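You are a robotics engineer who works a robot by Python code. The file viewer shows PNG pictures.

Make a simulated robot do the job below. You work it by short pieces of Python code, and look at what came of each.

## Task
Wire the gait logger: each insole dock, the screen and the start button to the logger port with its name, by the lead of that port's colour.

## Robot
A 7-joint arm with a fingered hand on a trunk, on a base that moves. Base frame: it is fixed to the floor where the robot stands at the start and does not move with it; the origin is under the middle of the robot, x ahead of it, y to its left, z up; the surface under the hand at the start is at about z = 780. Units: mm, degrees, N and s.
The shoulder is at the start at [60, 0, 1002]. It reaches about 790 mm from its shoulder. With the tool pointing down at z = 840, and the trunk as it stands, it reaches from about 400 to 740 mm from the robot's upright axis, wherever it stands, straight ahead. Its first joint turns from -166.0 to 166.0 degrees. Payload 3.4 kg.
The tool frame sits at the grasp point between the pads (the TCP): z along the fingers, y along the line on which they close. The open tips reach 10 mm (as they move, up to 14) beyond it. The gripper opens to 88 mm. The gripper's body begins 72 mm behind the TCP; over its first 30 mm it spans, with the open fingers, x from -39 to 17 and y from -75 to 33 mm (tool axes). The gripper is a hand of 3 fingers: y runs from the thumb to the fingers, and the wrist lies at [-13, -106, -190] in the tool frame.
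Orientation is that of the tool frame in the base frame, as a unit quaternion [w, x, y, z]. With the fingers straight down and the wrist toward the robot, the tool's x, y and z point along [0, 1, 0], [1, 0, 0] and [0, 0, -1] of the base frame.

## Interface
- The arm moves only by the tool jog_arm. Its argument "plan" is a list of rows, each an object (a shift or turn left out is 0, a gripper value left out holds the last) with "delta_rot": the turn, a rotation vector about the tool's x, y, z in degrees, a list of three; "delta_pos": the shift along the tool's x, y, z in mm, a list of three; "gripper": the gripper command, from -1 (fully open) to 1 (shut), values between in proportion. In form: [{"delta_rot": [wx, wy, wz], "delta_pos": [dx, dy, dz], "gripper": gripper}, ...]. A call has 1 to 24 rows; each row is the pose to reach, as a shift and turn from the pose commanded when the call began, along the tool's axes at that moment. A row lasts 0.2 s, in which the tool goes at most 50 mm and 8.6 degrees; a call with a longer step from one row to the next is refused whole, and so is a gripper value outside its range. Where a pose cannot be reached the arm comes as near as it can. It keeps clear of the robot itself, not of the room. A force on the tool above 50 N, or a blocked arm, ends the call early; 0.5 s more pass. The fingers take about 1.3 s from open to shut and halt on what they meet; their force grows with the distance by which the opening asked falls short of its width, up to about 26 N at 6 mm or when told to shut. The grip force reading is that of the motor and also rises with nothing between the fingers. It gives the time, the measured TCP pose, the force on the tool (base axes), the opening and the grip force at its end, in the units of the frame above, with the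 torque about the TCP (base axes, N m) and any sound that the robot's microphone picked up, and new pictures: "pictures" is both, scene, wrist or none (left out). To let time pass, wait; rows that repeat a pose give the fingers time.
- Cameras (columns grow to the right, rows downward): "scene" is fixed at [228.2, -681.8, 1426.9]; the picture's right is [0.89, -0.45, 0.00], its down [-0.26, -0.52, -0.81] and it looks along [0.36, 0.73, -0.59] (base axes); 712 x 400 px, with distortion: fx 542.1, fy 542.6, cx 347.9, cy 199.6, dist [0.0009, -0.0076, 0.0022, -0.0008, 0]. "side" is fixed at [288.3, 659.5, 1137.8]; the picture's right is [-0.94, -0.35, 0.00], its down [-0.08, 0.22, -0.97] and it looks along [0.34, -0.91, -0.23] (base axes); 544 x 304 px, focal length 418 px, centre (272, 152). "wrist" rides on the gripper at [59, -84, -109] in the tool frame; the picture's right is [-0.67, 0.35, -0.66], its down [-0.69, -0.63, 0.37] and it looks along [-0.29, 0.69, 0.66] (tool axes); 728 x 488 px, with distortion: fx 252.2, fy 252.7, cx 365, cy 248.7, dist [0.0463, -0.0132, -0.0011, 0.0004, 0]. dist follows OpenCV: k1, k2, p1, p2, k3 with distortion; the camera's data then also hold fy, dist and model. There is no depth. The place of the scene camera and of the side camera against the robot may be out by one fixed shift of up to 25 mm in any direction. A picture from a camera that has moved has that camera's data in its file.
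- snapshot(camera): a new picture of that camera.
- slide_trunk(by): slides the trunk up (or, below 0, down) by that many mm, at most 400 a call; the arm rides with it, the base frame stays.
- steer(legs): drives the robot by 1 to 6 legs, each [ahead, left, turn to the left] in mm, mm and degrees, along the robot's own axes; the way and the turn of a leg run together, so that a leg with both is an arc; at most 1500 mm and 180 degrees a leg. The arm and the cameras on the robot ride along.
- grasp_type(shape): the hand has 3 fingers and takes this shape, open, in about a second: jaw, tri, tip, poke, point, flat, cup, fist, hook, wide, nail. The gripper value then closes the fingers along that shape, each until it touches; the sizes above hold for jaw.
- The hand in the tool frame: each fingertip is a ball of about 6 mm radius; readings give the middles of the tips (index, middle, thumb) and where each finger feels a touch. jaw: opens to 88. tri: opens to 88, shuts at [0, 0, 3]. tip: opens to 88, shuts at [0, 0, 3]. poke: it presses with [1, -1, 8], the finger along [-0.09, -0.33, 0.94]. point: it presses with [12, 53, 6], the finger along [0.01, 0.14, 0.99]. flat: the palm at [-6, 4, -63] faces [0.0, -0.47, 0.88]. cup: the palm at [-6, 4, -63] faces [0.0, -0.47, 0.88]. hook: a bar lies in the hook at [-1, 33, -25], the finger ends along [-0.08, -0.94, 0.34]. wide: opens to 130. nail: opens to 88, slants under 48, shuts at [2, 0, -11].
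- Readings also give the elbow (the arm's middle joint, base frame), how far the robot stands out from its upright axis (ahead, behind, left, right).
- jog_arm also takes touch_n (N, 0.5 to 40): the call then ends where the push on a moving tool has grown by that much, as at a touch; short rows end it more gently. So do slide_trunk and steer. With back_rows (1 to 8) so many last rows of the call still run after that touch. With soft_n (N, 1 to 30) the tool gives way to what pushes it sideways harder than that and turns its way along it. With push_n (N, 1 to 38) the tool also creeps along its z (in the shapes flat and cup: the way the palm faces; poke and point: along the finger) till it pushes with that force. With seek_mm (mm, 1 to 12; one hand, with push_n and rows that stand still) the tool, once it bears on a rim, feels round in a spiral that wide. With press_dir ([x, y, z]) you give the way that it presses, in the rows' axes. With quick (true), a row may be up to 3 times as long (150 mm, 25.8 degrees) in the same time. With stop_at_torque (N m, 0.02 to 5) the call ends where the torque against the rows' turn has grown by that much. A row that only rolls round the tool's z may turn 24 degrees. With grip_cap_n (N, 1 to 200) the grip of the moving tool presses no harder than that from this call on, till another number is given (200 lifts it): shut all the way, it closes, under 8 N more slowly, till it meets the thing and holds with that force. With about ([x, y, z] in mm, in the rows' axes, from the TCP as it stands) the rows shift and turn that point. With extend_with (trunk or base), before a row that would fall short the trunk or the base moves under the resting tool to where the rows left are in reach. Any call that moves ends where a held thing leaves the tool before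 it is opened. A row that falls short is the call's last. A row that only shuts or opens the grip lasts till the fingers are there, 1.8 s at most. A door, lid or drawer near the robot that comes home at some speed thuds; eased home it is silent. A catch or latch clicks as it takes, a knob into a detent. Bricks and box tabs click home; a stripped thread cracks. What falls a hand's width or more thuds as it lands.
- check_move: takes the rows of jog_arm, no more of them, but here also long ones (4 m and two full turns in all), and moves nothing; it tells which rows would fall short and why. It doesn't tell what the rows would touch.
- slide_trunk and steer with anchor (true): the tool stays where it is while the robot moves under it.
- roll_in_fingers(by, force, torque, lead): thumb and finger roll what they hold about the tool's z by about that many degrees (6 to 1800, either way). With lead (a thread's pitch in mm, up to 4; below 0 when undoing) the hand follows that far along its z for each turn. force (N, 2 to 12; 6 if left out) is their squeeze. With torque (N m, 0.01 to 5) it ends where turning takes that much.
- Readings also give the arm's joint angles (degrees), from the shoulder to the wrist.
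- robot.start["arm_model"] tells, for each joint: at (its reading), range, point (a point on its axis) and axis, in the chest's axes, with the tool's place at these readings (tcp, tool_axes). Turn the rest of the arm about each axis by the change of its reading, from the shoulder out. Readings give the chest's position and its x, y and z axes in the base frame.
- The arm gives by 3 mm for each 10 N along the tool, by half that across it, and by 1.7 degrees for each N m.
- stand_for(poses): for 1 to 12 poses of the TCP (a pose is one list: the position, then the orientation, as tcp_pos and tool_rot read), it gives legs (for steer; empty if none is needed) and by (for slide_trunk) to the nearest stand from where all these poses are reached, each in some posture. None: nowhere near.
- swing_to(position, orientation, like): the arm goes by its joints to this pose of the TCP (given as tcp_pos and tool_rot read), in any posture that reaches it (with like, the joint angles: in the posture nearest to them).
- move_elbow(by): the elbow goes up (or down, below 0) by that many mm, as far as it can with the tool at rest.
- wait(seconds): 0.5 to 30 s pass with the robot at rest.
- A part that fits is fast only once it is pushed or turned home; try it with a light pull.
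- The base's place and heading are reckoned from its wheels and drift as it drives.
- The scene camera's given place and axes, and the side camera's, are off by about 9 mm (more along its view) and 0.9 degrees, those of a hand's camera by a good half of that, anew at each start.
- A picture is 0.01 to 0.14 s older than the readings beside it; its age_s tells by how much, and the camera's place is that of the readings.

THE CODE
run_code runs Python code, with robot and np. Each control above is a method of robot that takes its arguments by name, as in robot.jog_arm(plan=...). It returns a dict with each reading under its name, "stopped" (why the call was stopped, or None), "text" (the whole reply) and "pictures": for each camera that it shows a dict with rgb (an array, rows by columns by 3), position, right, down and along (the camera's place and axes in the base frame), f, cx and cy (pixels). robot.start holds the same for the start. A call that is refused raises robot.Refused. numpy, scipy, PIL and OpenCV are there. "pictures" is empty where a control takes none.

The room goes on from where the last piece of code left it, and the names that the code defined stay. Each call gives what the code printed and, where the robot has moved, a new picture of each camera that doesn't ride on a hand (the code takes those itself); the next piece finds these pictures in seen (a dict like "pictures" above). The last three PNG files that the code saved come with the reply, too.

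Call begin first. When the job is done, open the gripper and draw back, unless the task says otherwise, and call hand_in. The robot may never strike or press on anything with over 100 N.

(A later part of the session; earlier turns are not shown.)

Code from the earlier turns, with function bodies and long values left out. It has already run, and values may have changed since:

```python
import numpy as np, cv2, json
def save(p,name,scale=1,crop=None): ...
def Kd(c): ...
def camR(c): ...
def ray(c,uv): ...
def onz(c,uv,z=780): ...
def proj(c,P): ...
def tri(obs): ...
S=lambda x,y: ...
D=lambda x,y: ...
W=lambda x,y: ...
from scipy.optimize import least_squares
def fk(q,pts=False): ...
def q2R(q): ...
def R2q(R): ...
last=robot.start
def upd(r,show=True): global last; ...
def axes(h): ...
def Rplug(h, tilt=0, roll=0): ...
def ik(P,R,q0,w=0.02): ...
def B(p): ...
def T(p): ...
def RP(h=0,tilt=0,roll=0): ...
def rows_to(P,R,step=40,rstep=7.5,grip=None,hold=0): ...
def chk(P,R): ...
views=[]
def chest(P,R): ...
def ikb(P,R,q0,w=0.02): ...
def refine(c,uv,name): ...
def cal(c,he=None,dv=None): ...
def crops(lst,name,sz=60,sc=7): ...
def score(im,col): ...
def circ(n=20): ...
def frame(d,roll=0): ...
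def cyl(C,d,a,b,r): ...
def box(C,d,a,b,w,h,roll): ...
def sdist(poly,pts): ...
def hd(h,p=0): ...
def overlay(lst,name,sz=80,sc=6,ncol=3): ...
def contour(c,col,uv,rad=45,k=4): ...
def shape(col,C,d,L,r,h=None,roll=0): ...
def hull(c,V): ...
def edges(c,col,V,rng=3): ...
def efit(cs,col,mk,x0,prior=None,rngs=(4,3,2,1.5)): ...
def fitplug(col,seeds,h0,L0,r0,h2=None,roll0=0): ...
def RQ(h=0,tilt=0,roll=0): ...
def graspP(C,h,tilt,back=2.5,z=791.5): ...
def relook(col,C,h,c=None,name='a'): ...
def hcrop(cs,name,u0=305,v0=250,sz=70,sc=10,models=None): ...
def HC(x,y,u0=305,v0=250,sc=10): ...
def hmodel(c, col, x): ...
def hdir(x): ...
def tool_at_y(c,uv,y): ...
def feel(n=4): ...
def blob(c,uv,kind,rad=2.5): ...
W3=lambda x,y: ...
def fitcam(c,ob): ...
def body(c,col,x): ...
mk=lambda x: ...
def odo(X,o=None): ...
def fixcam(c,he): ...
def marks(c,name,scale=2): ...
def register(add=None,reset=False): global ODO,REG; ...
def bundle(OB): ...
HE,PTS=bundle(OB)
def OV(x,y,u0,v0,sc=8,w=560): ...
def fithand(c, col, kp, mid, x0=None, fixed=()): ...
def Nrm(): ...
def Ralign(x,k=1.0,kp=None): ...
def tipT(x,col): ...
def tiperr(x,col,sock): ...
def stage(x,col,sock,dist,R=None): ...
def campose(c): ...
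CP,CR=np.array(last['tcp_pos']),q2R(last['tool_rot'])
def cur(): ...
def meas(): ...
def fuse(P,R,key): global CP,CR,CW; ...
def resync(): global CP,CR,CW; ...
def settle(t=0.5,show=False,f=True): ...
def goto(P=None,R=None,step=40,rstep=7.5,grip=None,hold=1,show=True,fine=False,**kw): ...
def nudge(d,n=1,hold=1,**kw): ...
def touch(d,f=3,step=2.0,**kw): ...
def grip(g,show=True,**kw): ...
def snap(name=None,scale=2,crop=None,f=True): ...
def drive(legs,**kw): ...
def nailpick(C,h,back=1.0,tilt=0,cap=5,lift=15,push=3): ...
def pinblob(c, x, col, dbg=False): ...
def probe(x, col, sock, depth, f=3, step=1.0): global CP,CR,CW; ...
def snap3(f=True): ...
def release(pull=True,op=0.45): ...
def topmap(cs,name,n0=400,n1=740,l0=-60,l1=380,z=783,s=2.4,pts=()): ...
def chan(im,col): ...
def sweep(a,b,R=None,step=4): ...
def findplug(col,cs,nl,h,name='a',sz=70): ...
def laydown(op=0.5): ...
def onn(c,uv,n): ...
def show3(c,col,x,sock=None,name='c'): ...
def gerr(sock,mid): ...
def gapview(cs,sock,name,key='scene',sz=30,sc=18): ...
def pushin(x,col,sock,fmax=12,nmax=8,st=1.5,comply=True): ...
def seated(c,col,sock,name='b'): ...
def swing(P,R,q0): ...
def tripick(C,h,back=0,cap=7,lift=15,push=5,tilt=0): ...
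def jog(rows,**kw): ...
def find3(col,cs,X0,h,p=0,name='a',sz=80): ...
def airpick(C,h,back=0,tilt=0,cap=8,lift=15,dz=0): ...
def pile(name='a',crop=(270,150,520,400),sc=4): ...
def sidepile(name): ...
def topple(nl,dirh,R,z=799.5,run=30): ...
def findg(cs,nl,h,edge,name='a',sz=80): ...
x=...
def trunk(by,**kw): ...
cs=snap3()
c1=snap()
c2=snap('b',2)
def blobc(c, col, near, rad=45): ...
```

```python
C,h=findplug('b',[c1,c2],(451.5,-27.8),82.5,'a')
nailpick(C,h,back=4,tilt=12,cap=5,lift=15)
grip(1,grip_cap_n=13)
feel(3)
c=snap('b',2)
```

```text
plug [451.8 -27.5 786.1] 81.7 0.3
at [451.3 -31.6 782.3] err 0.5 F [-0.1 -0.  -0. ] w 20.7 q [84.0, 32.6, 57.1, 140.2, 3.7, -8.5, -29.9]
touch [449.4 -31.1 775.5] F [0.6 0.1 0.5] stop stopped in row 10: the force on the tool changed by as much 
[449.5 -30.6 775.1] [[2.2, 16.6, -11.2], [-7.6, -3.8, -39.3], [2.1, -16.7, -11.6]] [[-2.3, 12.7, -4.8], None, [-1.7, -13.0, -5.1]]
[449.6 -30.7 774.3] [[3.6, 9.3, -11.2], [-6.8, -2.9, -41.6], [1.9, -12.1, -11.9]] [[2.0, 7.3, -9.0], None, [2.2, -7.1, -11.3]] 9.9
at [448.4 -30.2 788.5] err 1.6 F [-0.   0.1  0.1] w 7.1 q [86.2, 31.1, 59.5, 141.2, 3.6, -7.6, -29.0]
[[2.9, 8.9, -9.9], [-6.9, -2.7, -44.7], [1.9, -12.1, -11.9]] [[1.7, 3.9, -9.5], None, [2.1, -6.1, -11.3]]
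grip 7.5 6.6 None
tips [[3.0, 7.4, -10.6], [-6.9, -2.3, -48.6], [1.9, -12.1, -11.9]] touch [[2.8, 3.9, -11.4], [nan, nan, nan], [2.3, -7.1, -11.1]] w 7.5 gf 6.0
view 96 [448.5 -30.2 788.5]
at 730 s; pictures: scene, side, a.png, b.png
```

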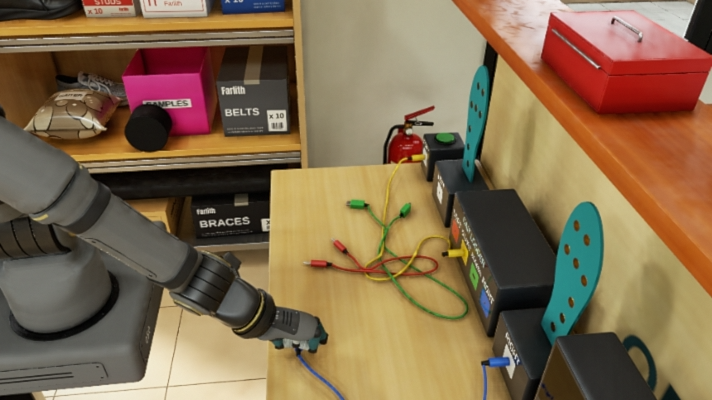

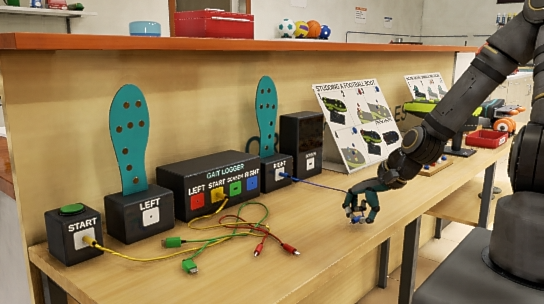

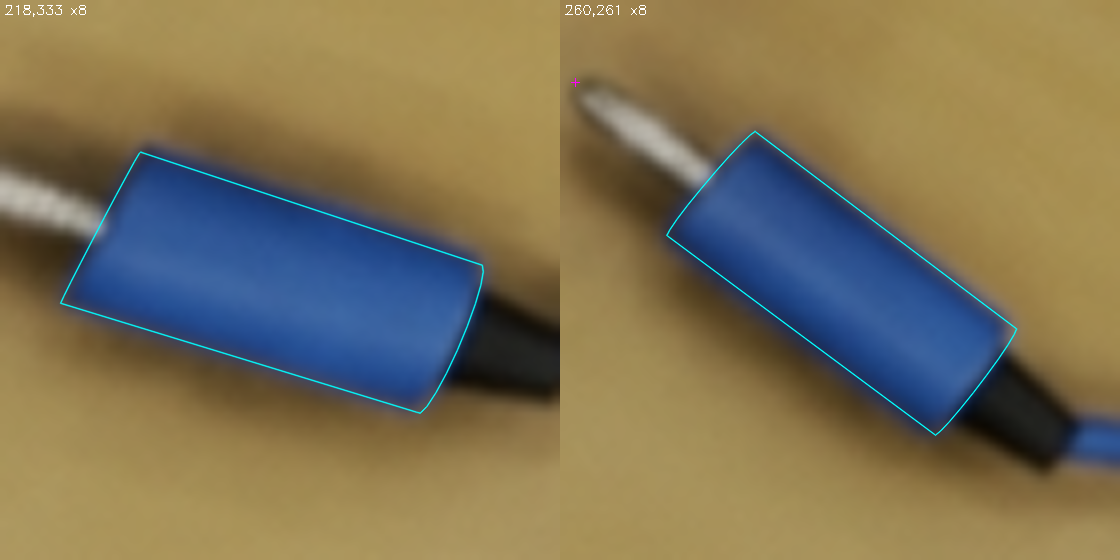

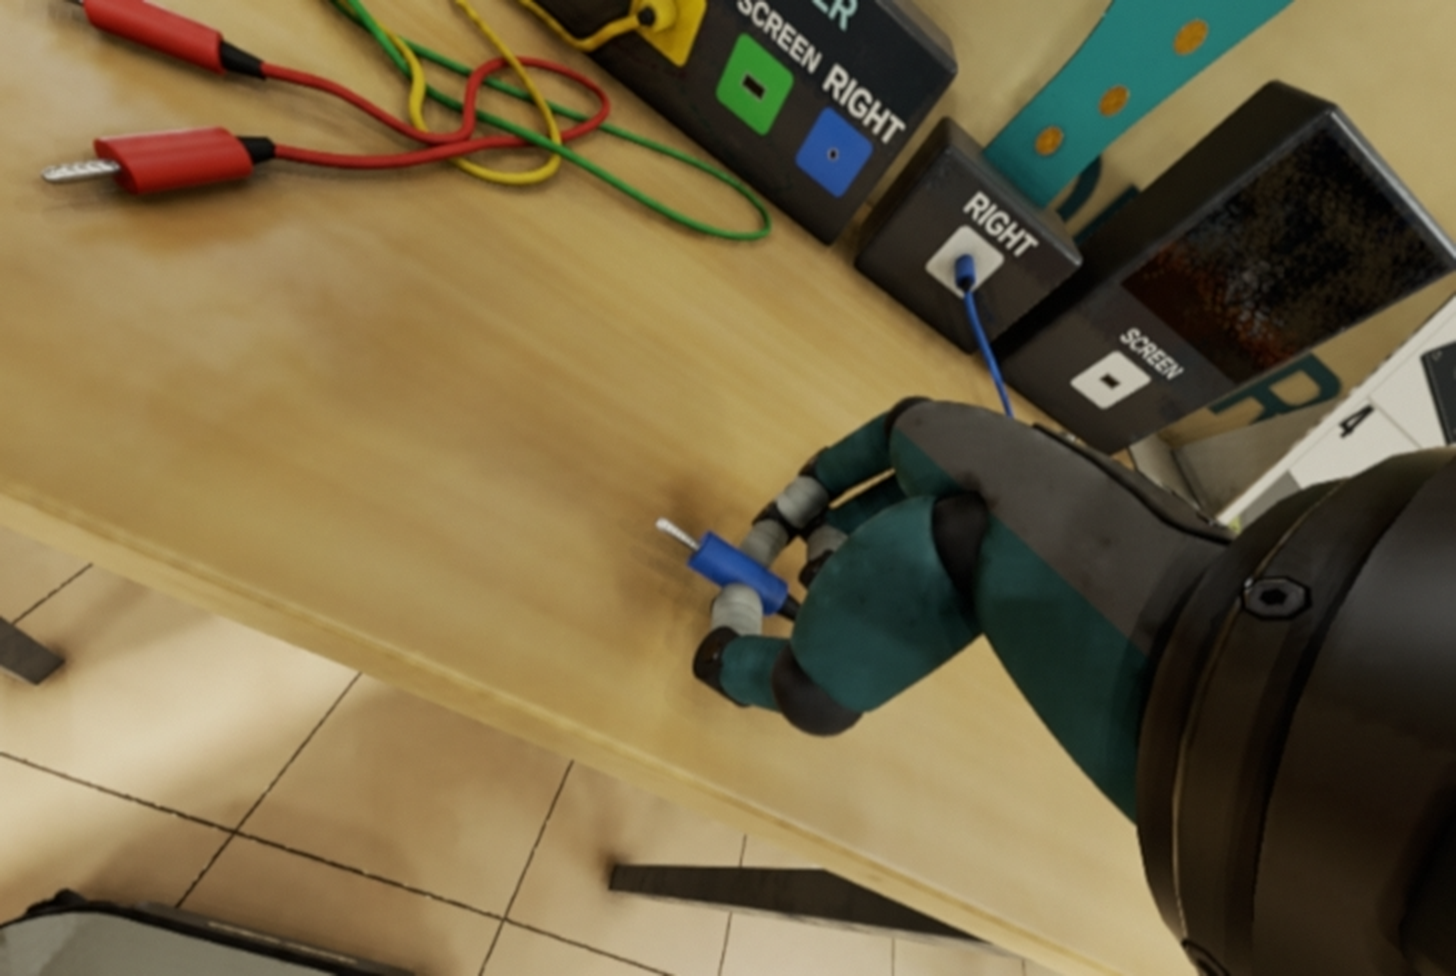

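```python
goto(B([520,-40,850]),RQ(45,12),step=25)
drive([[75,0,0]])
goto(B([590,-50,850]),RQ(45,12),step=25)
c1=snap();marks(c1,'a')
goto(B([630,-5,825]),RQ(10,12),step=25)
c2=snap();marks(c2,'b')
```

```text
at [520.2 -40.1 850.5] err 0.5 F [-0.3  0.1  0.5] w 6.3 q [22.5, 11.3, 13.3, 130.2, 95.6, -15.0, -61.5]
None [130.2, -1.3, -20.2] [ 124.    49.5 1004.6] [505.0, 278.0, 269.0, 276.0]
at [589.3 -49.3 850.7] err 1.2 F [ 0.1 -0.2 -0.2] w 6.4 q [23.8, 10.4, 12.5, 131.2, 96.1, -13.2, -63.8]
view 97 [588.9 -48.8 850.8]
{'Lblu': [487.0, 286.0], 'Lgrn': [287.0, 245.0], 'R1': [751.0, 150.0], 'R2': [809.0, 89.0], 'RIGHT': [714.0, 334.0], 'SCREEN': [885.0, 366.0]}
at [629.9  -5.2 824.3] err 0.7 F [ 0.4  0.4 -0.2] w 6.4 q [9.7, 28.6, 17.6, 112.0, 112.7, -48.8, -39.9]
view 98 [629.7  -5.2 823.7]
{'Lblu': [471.0, 351.0], 'Lgrn': [236.0, 437.0], 'R1': [658.0, 17.0], 'RIGHT': [676.0, 275.0], 'SCREEN': [800.0, 226.0]}
at 739 s; pictures: scene, side, a.png, b.png
```

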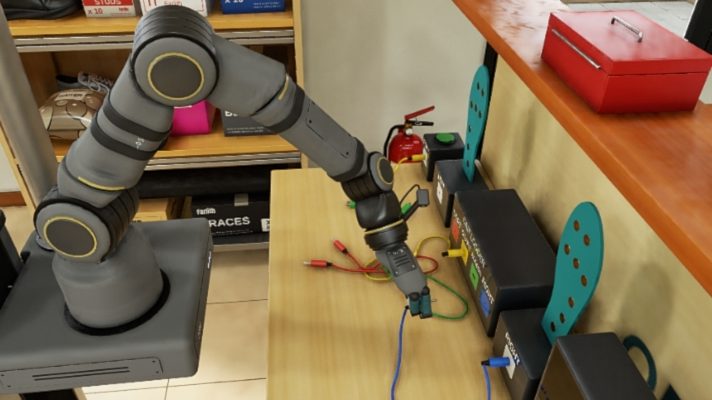

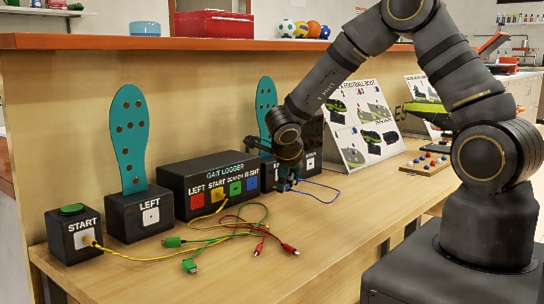

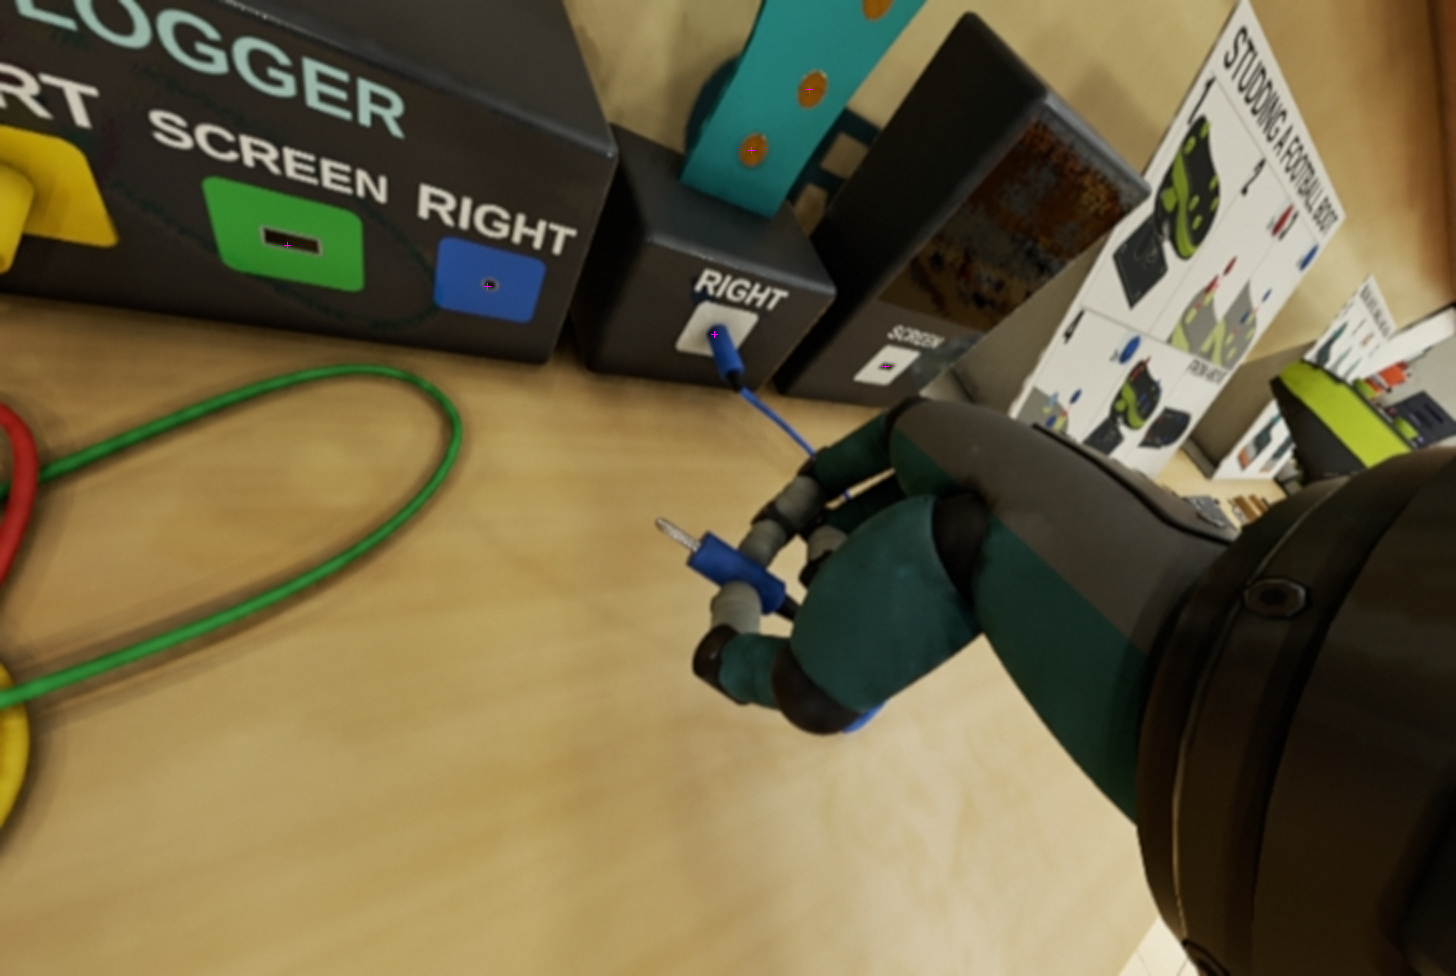

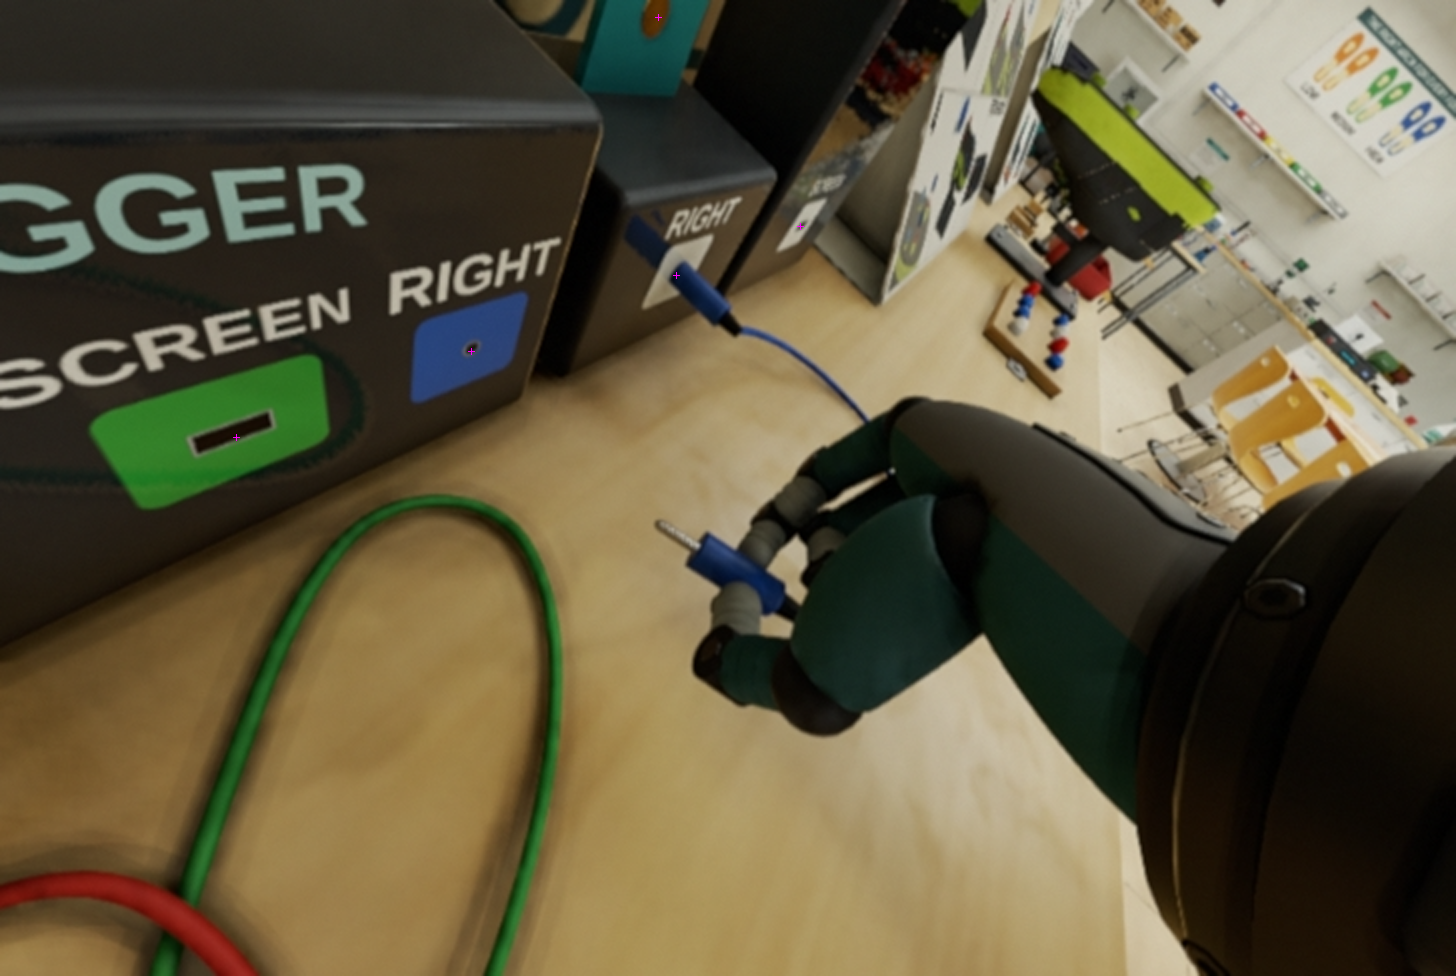

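```python
register((97,dict(Lgrn=(290,240),Lblu=(489,284),R1=(753,150),R2=(812,88))),True);register((98,dict(Lgrn=(232,433),Lblu=(471,348))))
goto(B([660,-3,815]),RQ(0,13),step=20)
print(chk(B([722,-3,814]),RQ(0,13)))
tp,ts=feel(4);c=snap3();mid=(ts[0]+ts[2])/2
show3(c,'b',x,'Lblu','c');overlay([(cal(views[i]),[PTS['Lblu']],PTS['Lblu']) for i in (97,98,99)],'b',35,16)
```

```text
ODO [3.24, 2.34, -0.27] res [0.9, 0.2, -1.0, -0.2, -0.2, 0.2, -0.8, 0.7]
ODO [2.31, 2.43, -0.13] res [0.7, 1.0, -1.0, 0.4, -0.2, 0.4, -0.8, 0.8, 0.2, -0.4, -0.9, -0.1]
at [660.7  -2.4 814.6] err 1.0 F [ 0.  -0.2 -0.3] w 6.3 q [6.8, 38.1, 17.1, 98.6, 117.3, -57.7, -36.8]
every row is in reach
fingertips at the last pose, as now bent (base frame): [[672.0, -268.0, 827.0], [658.0, -252.0, 863.0], [679.0, -249.0, 829.0]]
tips [[3.4, 7.7, -10.4], [-6.7, -1.6, -49.7], [3.5, -11.5, -11.6]] touch [[2.9, 4.2, -10.0], [nan, nan, nan], [3.0, -7.2, -10.8]] w 6.3 gf 5.7
view 99 [660.9  -2.3 814.4]
at 743 s; pictures: scene, side, c.png, b.png
```

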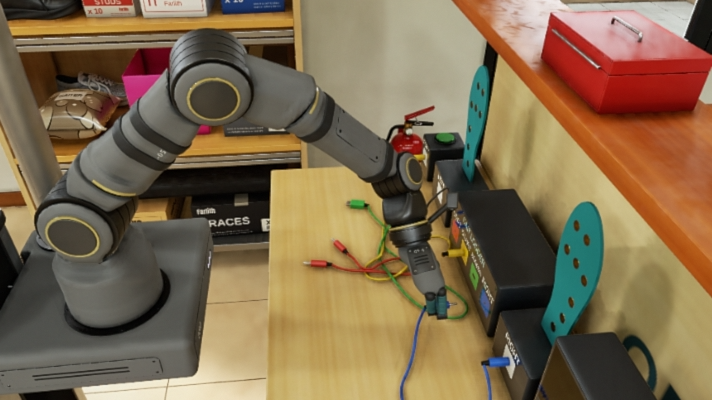

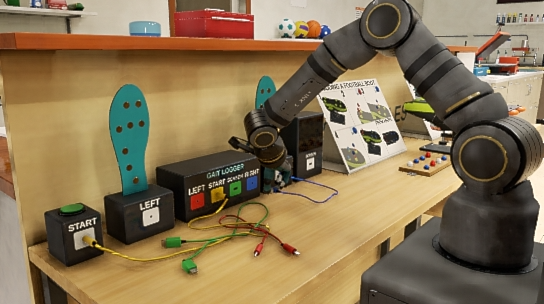

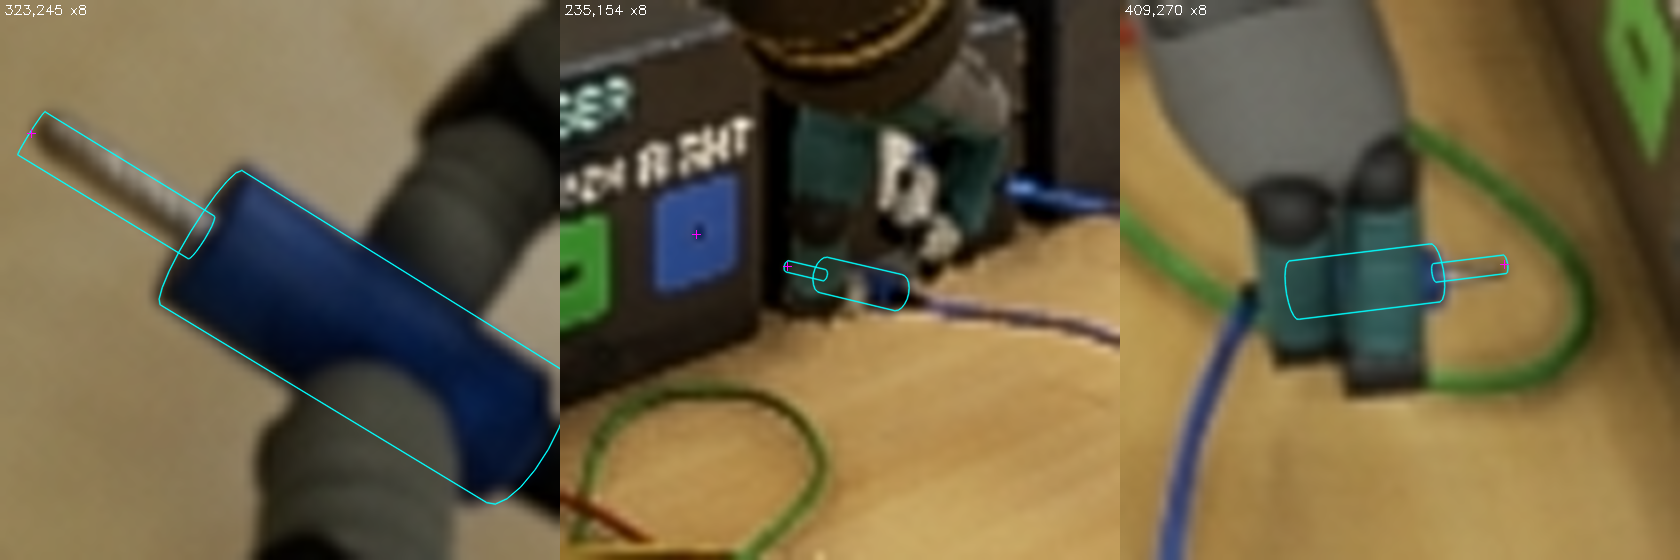

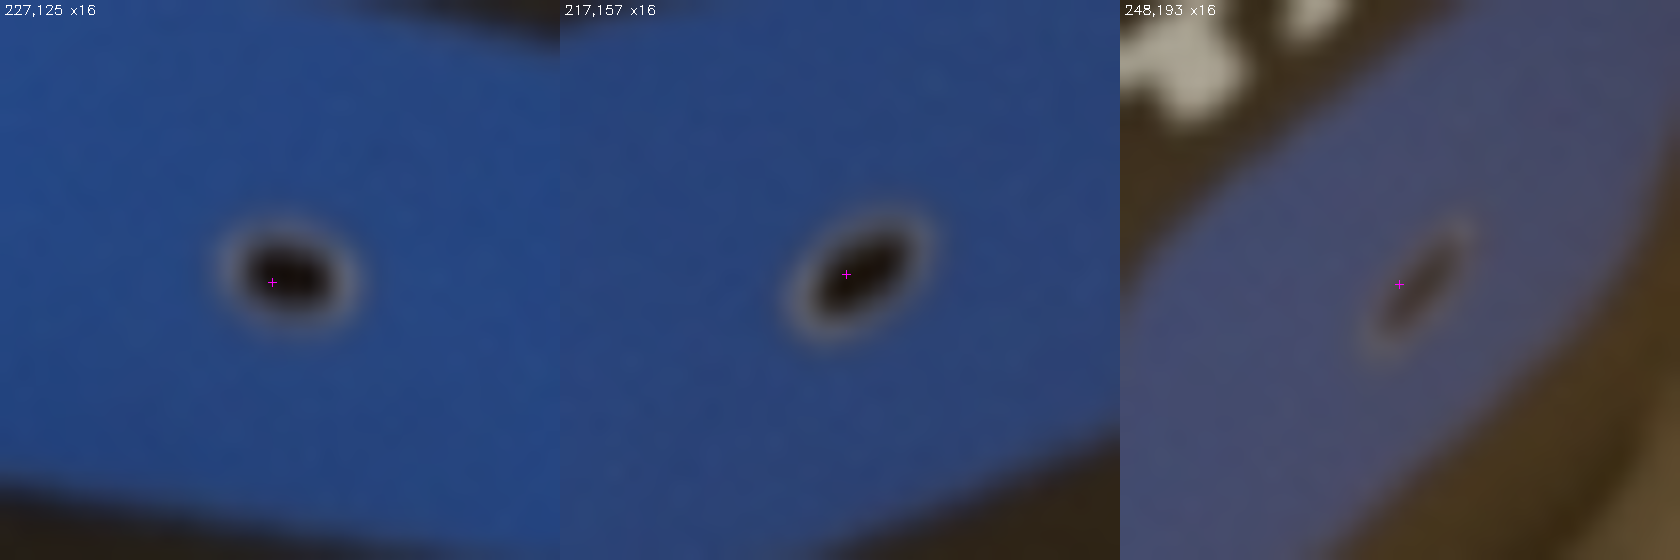

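```python
def fixsock(sock,obs,zs=0.4):
    P0=PTS[sock].copy()
    f=lambda P:np.r_[np.concatenate([proj(cal(views[i]),P)[0]-uv for i,uv in obs])/0.5,(P[2]-P0[2])/zs,(P-P0)[:2]/3]
    s=least_squares(f,P0);PTS[sock]=s.x;print(sock,T(P0),'->',T(s.x),(s.fun[:-3]*.5).round(1))
fixsock('Lblu',[(97,OV(290,277,227,125,16)),(98,OV(862,276,217,157,16)),(99,OV(1420,287,248,193,16))])
x=fithand(c,'b',[(14,OV(37,128,323,245),.4),(0,OV(200,236,323,245),.5),(-28,OV(520,437,323,245),.9)],mid,x,fixed=[('scene',14,OV(386,266,409,270))])
stage(x,'b','Lblu',14,Ralign(x,0.7,0.95))
tp,ts=feel(3);c=snap3();tiperr(x,'b','Lblu')
show3(c,'b',x,'Lblu','c')
overlay([(c['scene'],[PTS['Lblu'],c['P']+c['R']@tipT(x,'b')],PTS['Lblu']-Nrm()*8)],'a',36,20)
```

```text
Lblu [734.7  -2.9 824.9] -> [734.3  -3.3 825.1] [-0.4  0.6  0.2 -0.1 -0.1 -0.3]
pose [18.8 -2.6 -6.5 -3.8 12.2] tip [32.4 -3.5 -3.5] res [-0.4  0.   0.7 -0.5 -0.  -0.1 -0.3 -0.  -0.4  0.8 -0.6  1.2]
tip-hole [-14.    0.1   0.4] axis yaw,pitch [ 0.6 -0.6]
tips [[3.4, 7.7, -10.4], [-6.7, -1.6, -49.7], [3.5, -11.5, -11.6]] touch [[2.9, 4.1, -10.2], [nan, nan, nan], [3.5, -7.1, -11.0]] w 6.3 gf 5.8
view 100 [689.   -5.1 815.8]
tip-hole [-14.   -0.    0.7] axis yaw,pitch [ 0.6 -0.6]
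at 747 s; pictures: scene, side, c.png, a.png
```

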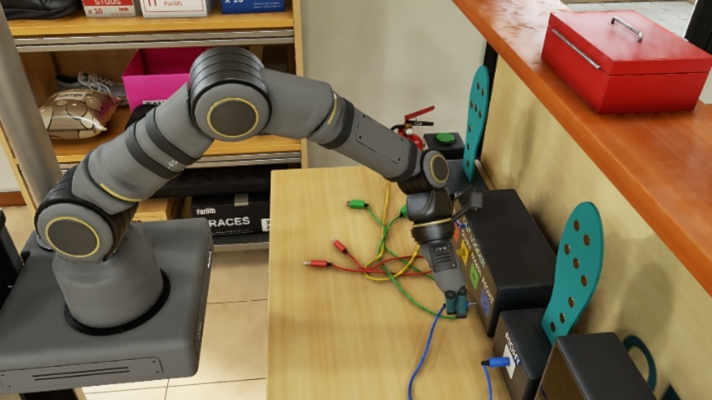

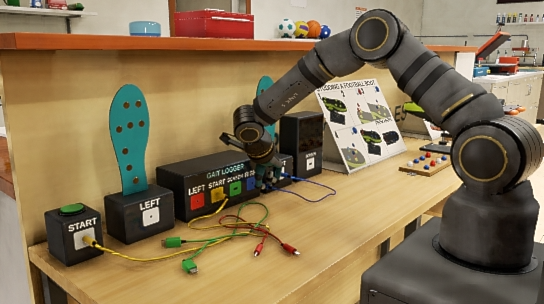

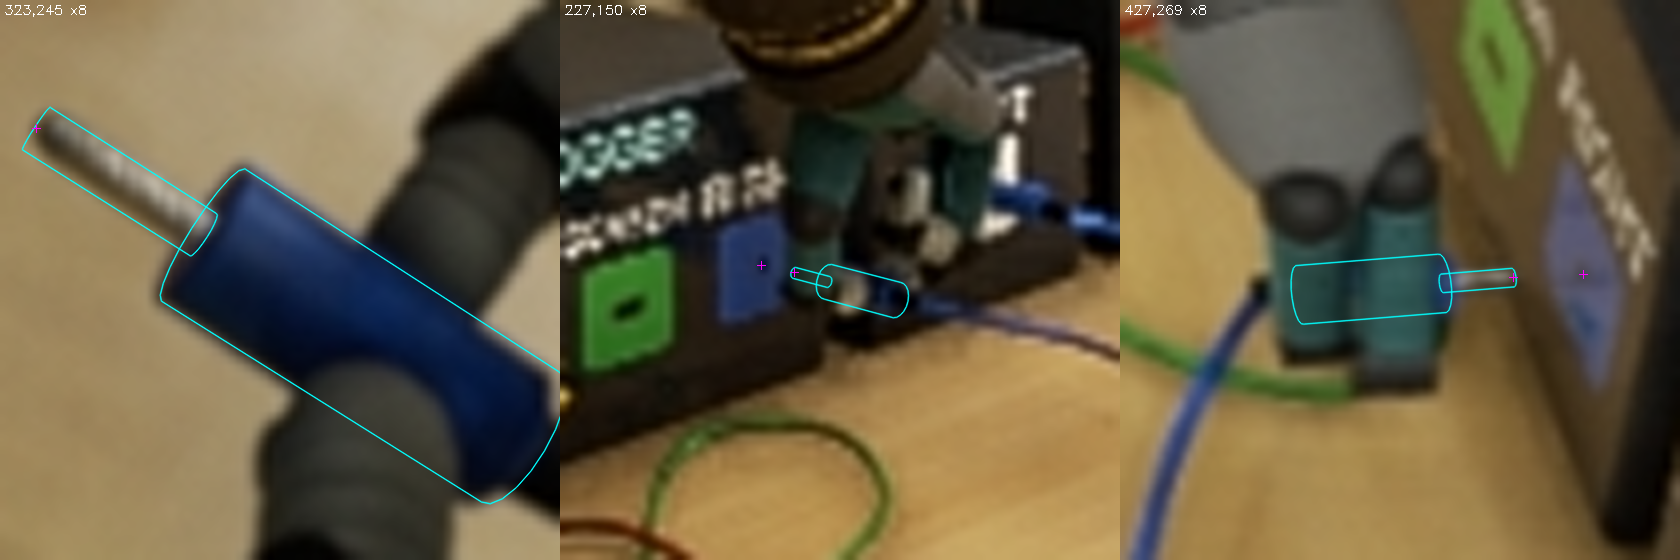

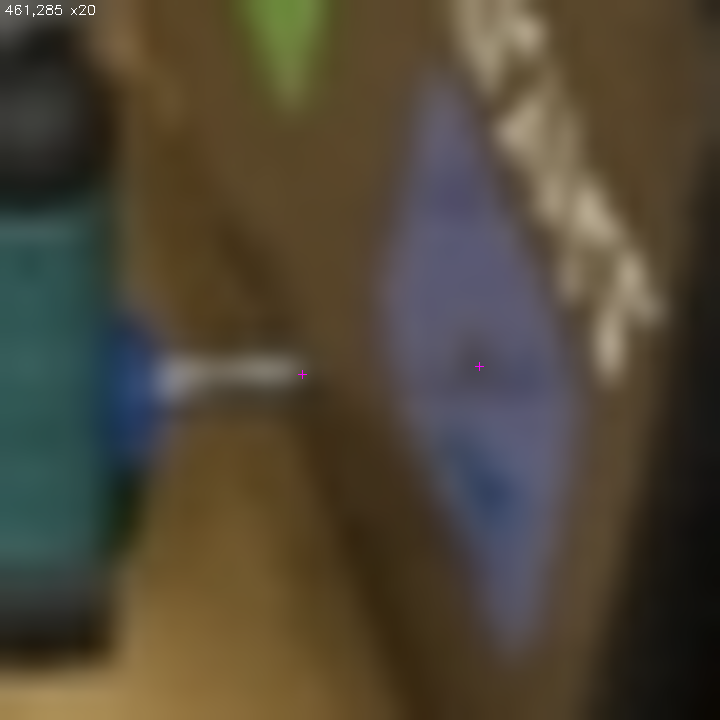

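```python
nudge([9,0,-0.5],3,1);settle();tiperr(x,'b','Lblu')
r=probe(x,'b','Lblu',8)
c=snap3(False)
show3(c,'b',x,'Lblu','c')
overlay([(c['scene'],[PTS['Lblu']],PTS['Lblu']-Nrm()*8)],'a',36,20)
print(T(CP),T(meas()[0]))
```

```text
tip-hole [-5.1 -0.2  0.6] axis yaw,pitch [ 0.6 -0.5]
touch [703.6  -5.7 815.6] F [ 0.5  0.7 -0.2] stop stopped in row 9: the force on the tool changed by as much a
tip depth [ 0.3 -1.   1. ] F [-0.3  0.5  0. ] [[2.7, 8.4, -9.8], [-6.8, -1.9, -50.0], [2.1, -12.0, -11.5]] [[3.4, 4.4, -10.1], None, [2.0, -7.4, -10.7]] 6.4
view 101 [703.1  -6.6 815.9]
[703.6  -5.3 815.7] [703.5  -6.2 816.1]
at 752 s; pictures: scene, side, c.png, a.png
```

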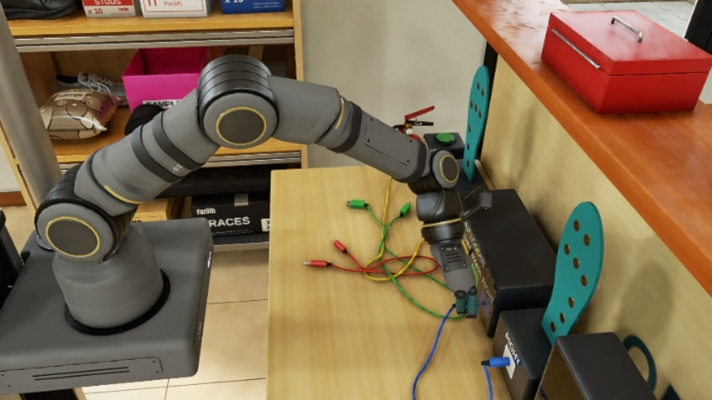

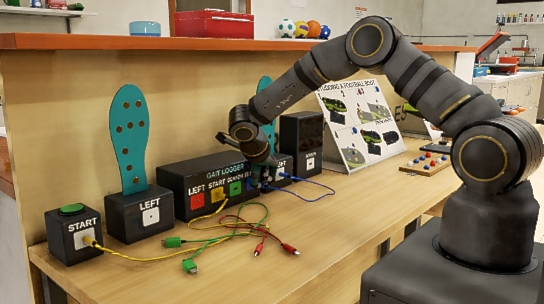

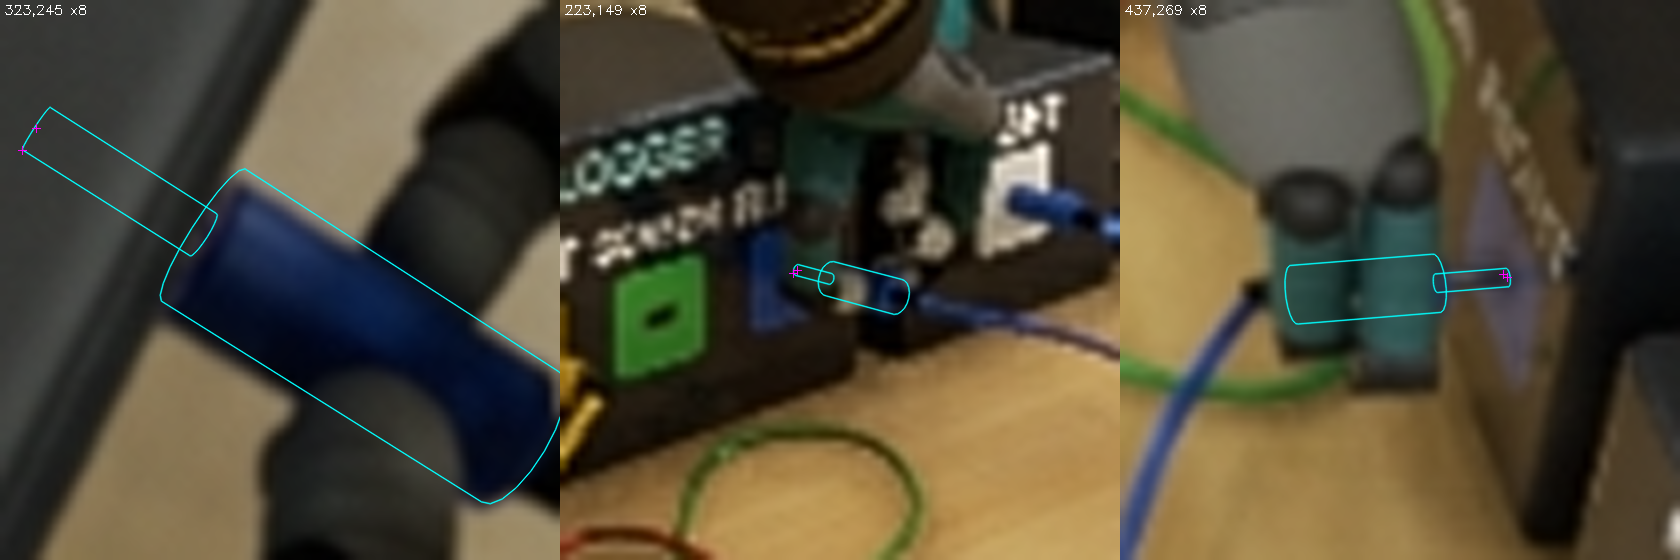

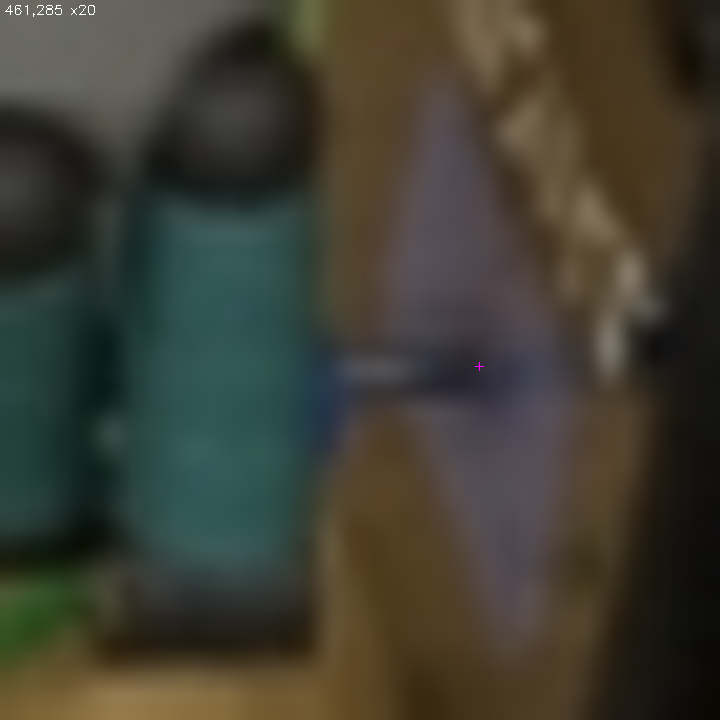

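```python
resync();tp,ts=feel(4);mid=(ts[0]+ts[2])/2
e=gerr('Lblu',mid)
nudge([0.0,-e[1]*0.8,-e[2]*0.8],2,1);settle();print(T(last['mean force']));e=gerr('Lblu',mid)
ok=pushin(x,'b','Lblu',4,5,1.2);print(ok)
c=snap3(False)
show3(c,'b',x,'Lblu','c')
overlay([(c['scene'],[PTS['Lblu']],PTS['Lblu']-Nrm()*8)],'a',36,20)
```

```text
tips [[2.7, 8.4, -9.8], [-6.8, -1.9, -50.0], [2.1, -12.0, -11.5]] touch [[3.3, 4.1, -10.2], [nan, nan, nan], [1.8, -7.2, -11.3]] w 6.1 gf 5.9
grasp-axis [-30.4  -1.4   2.1]
[-0.3  0.4  0.3]
grasp-axis [-29.7  -0.6   0.7]
depth [2.8 0.7 0.5] cmd 2.3 F [-1.2  0.3  0.2] Tq [0.0, -0.03, 0.01] [2.7, 8.4, -9.8] [2.1, -12.0, -11.5] 6.1 5.8
depth [2.9 0.6 0.4] cmd 3.5 F [-1.4 -0.1 -0. ] Tq [-0.01, -0.04, -0.01] [2.7, 8.4, -9.8] [2.1, -12.0, -11.5] 6.1 5.9
depth [ 4.1 -0.5 -0.8] cmd 4.7 F [-2.5  0.6  0.1] Tq [-0.05, -0.02, 0.03] [3.1, 7.2, -9.7] [1.9, -10.6, -11.6] 5.5 13.5
depth [5.  0.4 0.1] cmd 5.9 F [-4.2 -0.1 -0. ] Tq [-0.0, -0.08, -0.02] [4.5, 7.3, -10.4] [1.9, -10.6, -11.6] 5.4 13.0
False
view 102 [708.2  -5.  814.8]
at 759 s; pictures: scene, side, c.png, a.png
```

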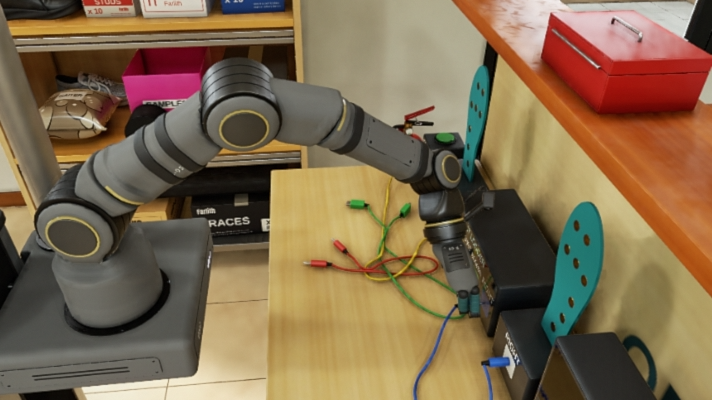

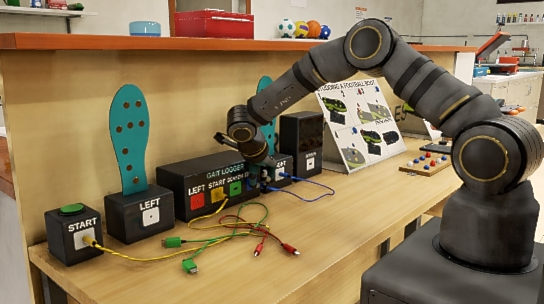

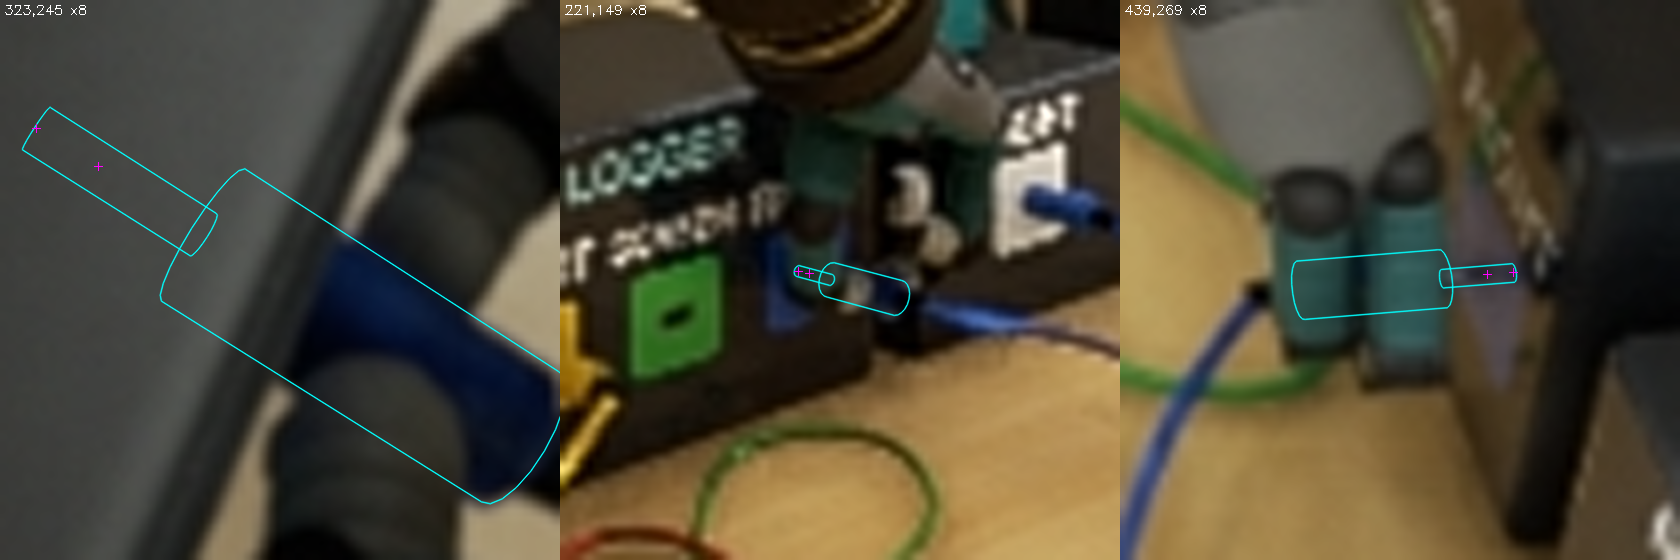

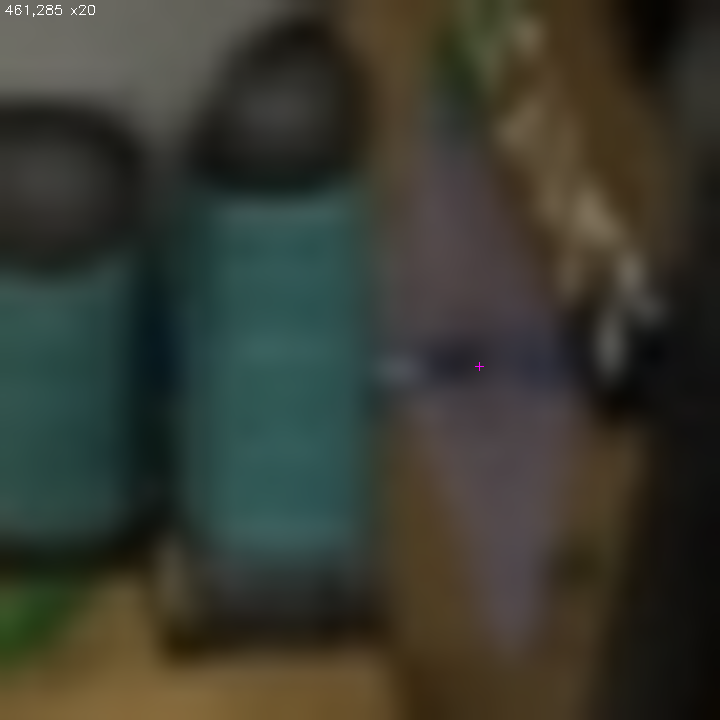

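```python
grip(1,grip_cap_n=20)
ok=pushin(x,'b','Lblu',18,12,1.3);print(ok,last.get('heard'))
c=snap3(False)
show3(c,'b',x,'Lblu','c')
```

```text
grip 5.0 20.3 None
depth [ 7.   0.4 -0.6] cmd 7.2 F [-3.5  1.4  0.5] Tq [-0.0, -0.04, 0.05] [3.2, 6.6, -10.0] [1.8, -9.5, -12.0] 4.9 19.6
depth [9.  1.7 0. ] cmd 8.5 F [-2.6  0.6  0.4] Tq [-0.03, -0.07, 0.02] [3.2, 6.6, -10.0] [1.8, -9.5, -12.0] 4.9 19.9
depth [ 8.6 -0.2 -0.8] cmd 9.8 F [-4.7  0.8 -0.1] Tq [0.0, -0.06, 0.03] [3.2, 6.6, -10.0] [1.8, -9.5, -12.0] 4.9 19.9
depth [ 9.8  0.6 -1. ] cmd 11.1 F [-6.5  0.2 -0.2] Tq [-0.01, -0.11, -0.01] [3.2, 6.6, -10.0] [1.8, -9.5, -12.0] 4.9 19.9
depth [10.6  0.4  1.1] cmd 12.4 F [-7.7  0.6  0.1] Tq [-0.01, -0.11, 0.06] [3.2, 6.6, -10.0] [1.8, -9.5, -12.0] 4.9 20.2
depth [11.   0.4  1.1] cmd 13.7 F [-8.6  0.6  0.2] Tq [-0.04, -0.06, 0.01] [3.2, 6.6, -10.0] [0.6, -10.1, -11.9] 4.9 20.1
depth [12.5 -0.3 -1.3] cmd 15.0 F [-9.8  0.5  0.5] Tq [-0.03, -0.11, 0.03] [3.2, 6.6, -10.0] [0.6, -10.1, -11.9] 4.9 20.0
depth [12.8 -0.4 -1.5] cmd 16.3 F [-11.7   0.5   0.7] Tq [0.0, -0.12, 0.01] [3.2, 6.6, -10.0] [0.6, -10.1, -11.9] 5.0 20.2
depth [14.3  0.9 -1.4] cmd 17.6 F [-10.1   0.2   0.9] Tq [-0.01, -0.1, 0.03] [3.4, 7.8, -9.2] [0.6, -10.1, -11.9] 5.1 20.7
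SOUND heard snap
depth [16.1  1.4  0.5] cmd 18.9 F [-8.8  0.5  0.7] Tq [0.01, -0.1, -0.01] [3.8, 6.9, -9.8] [0.6, -10.1, -11.9] 5.1 20.4
True snap
view 103 [719.2  -3.6 815.4]
at 767 s; pictures: scene, side, c.png
```

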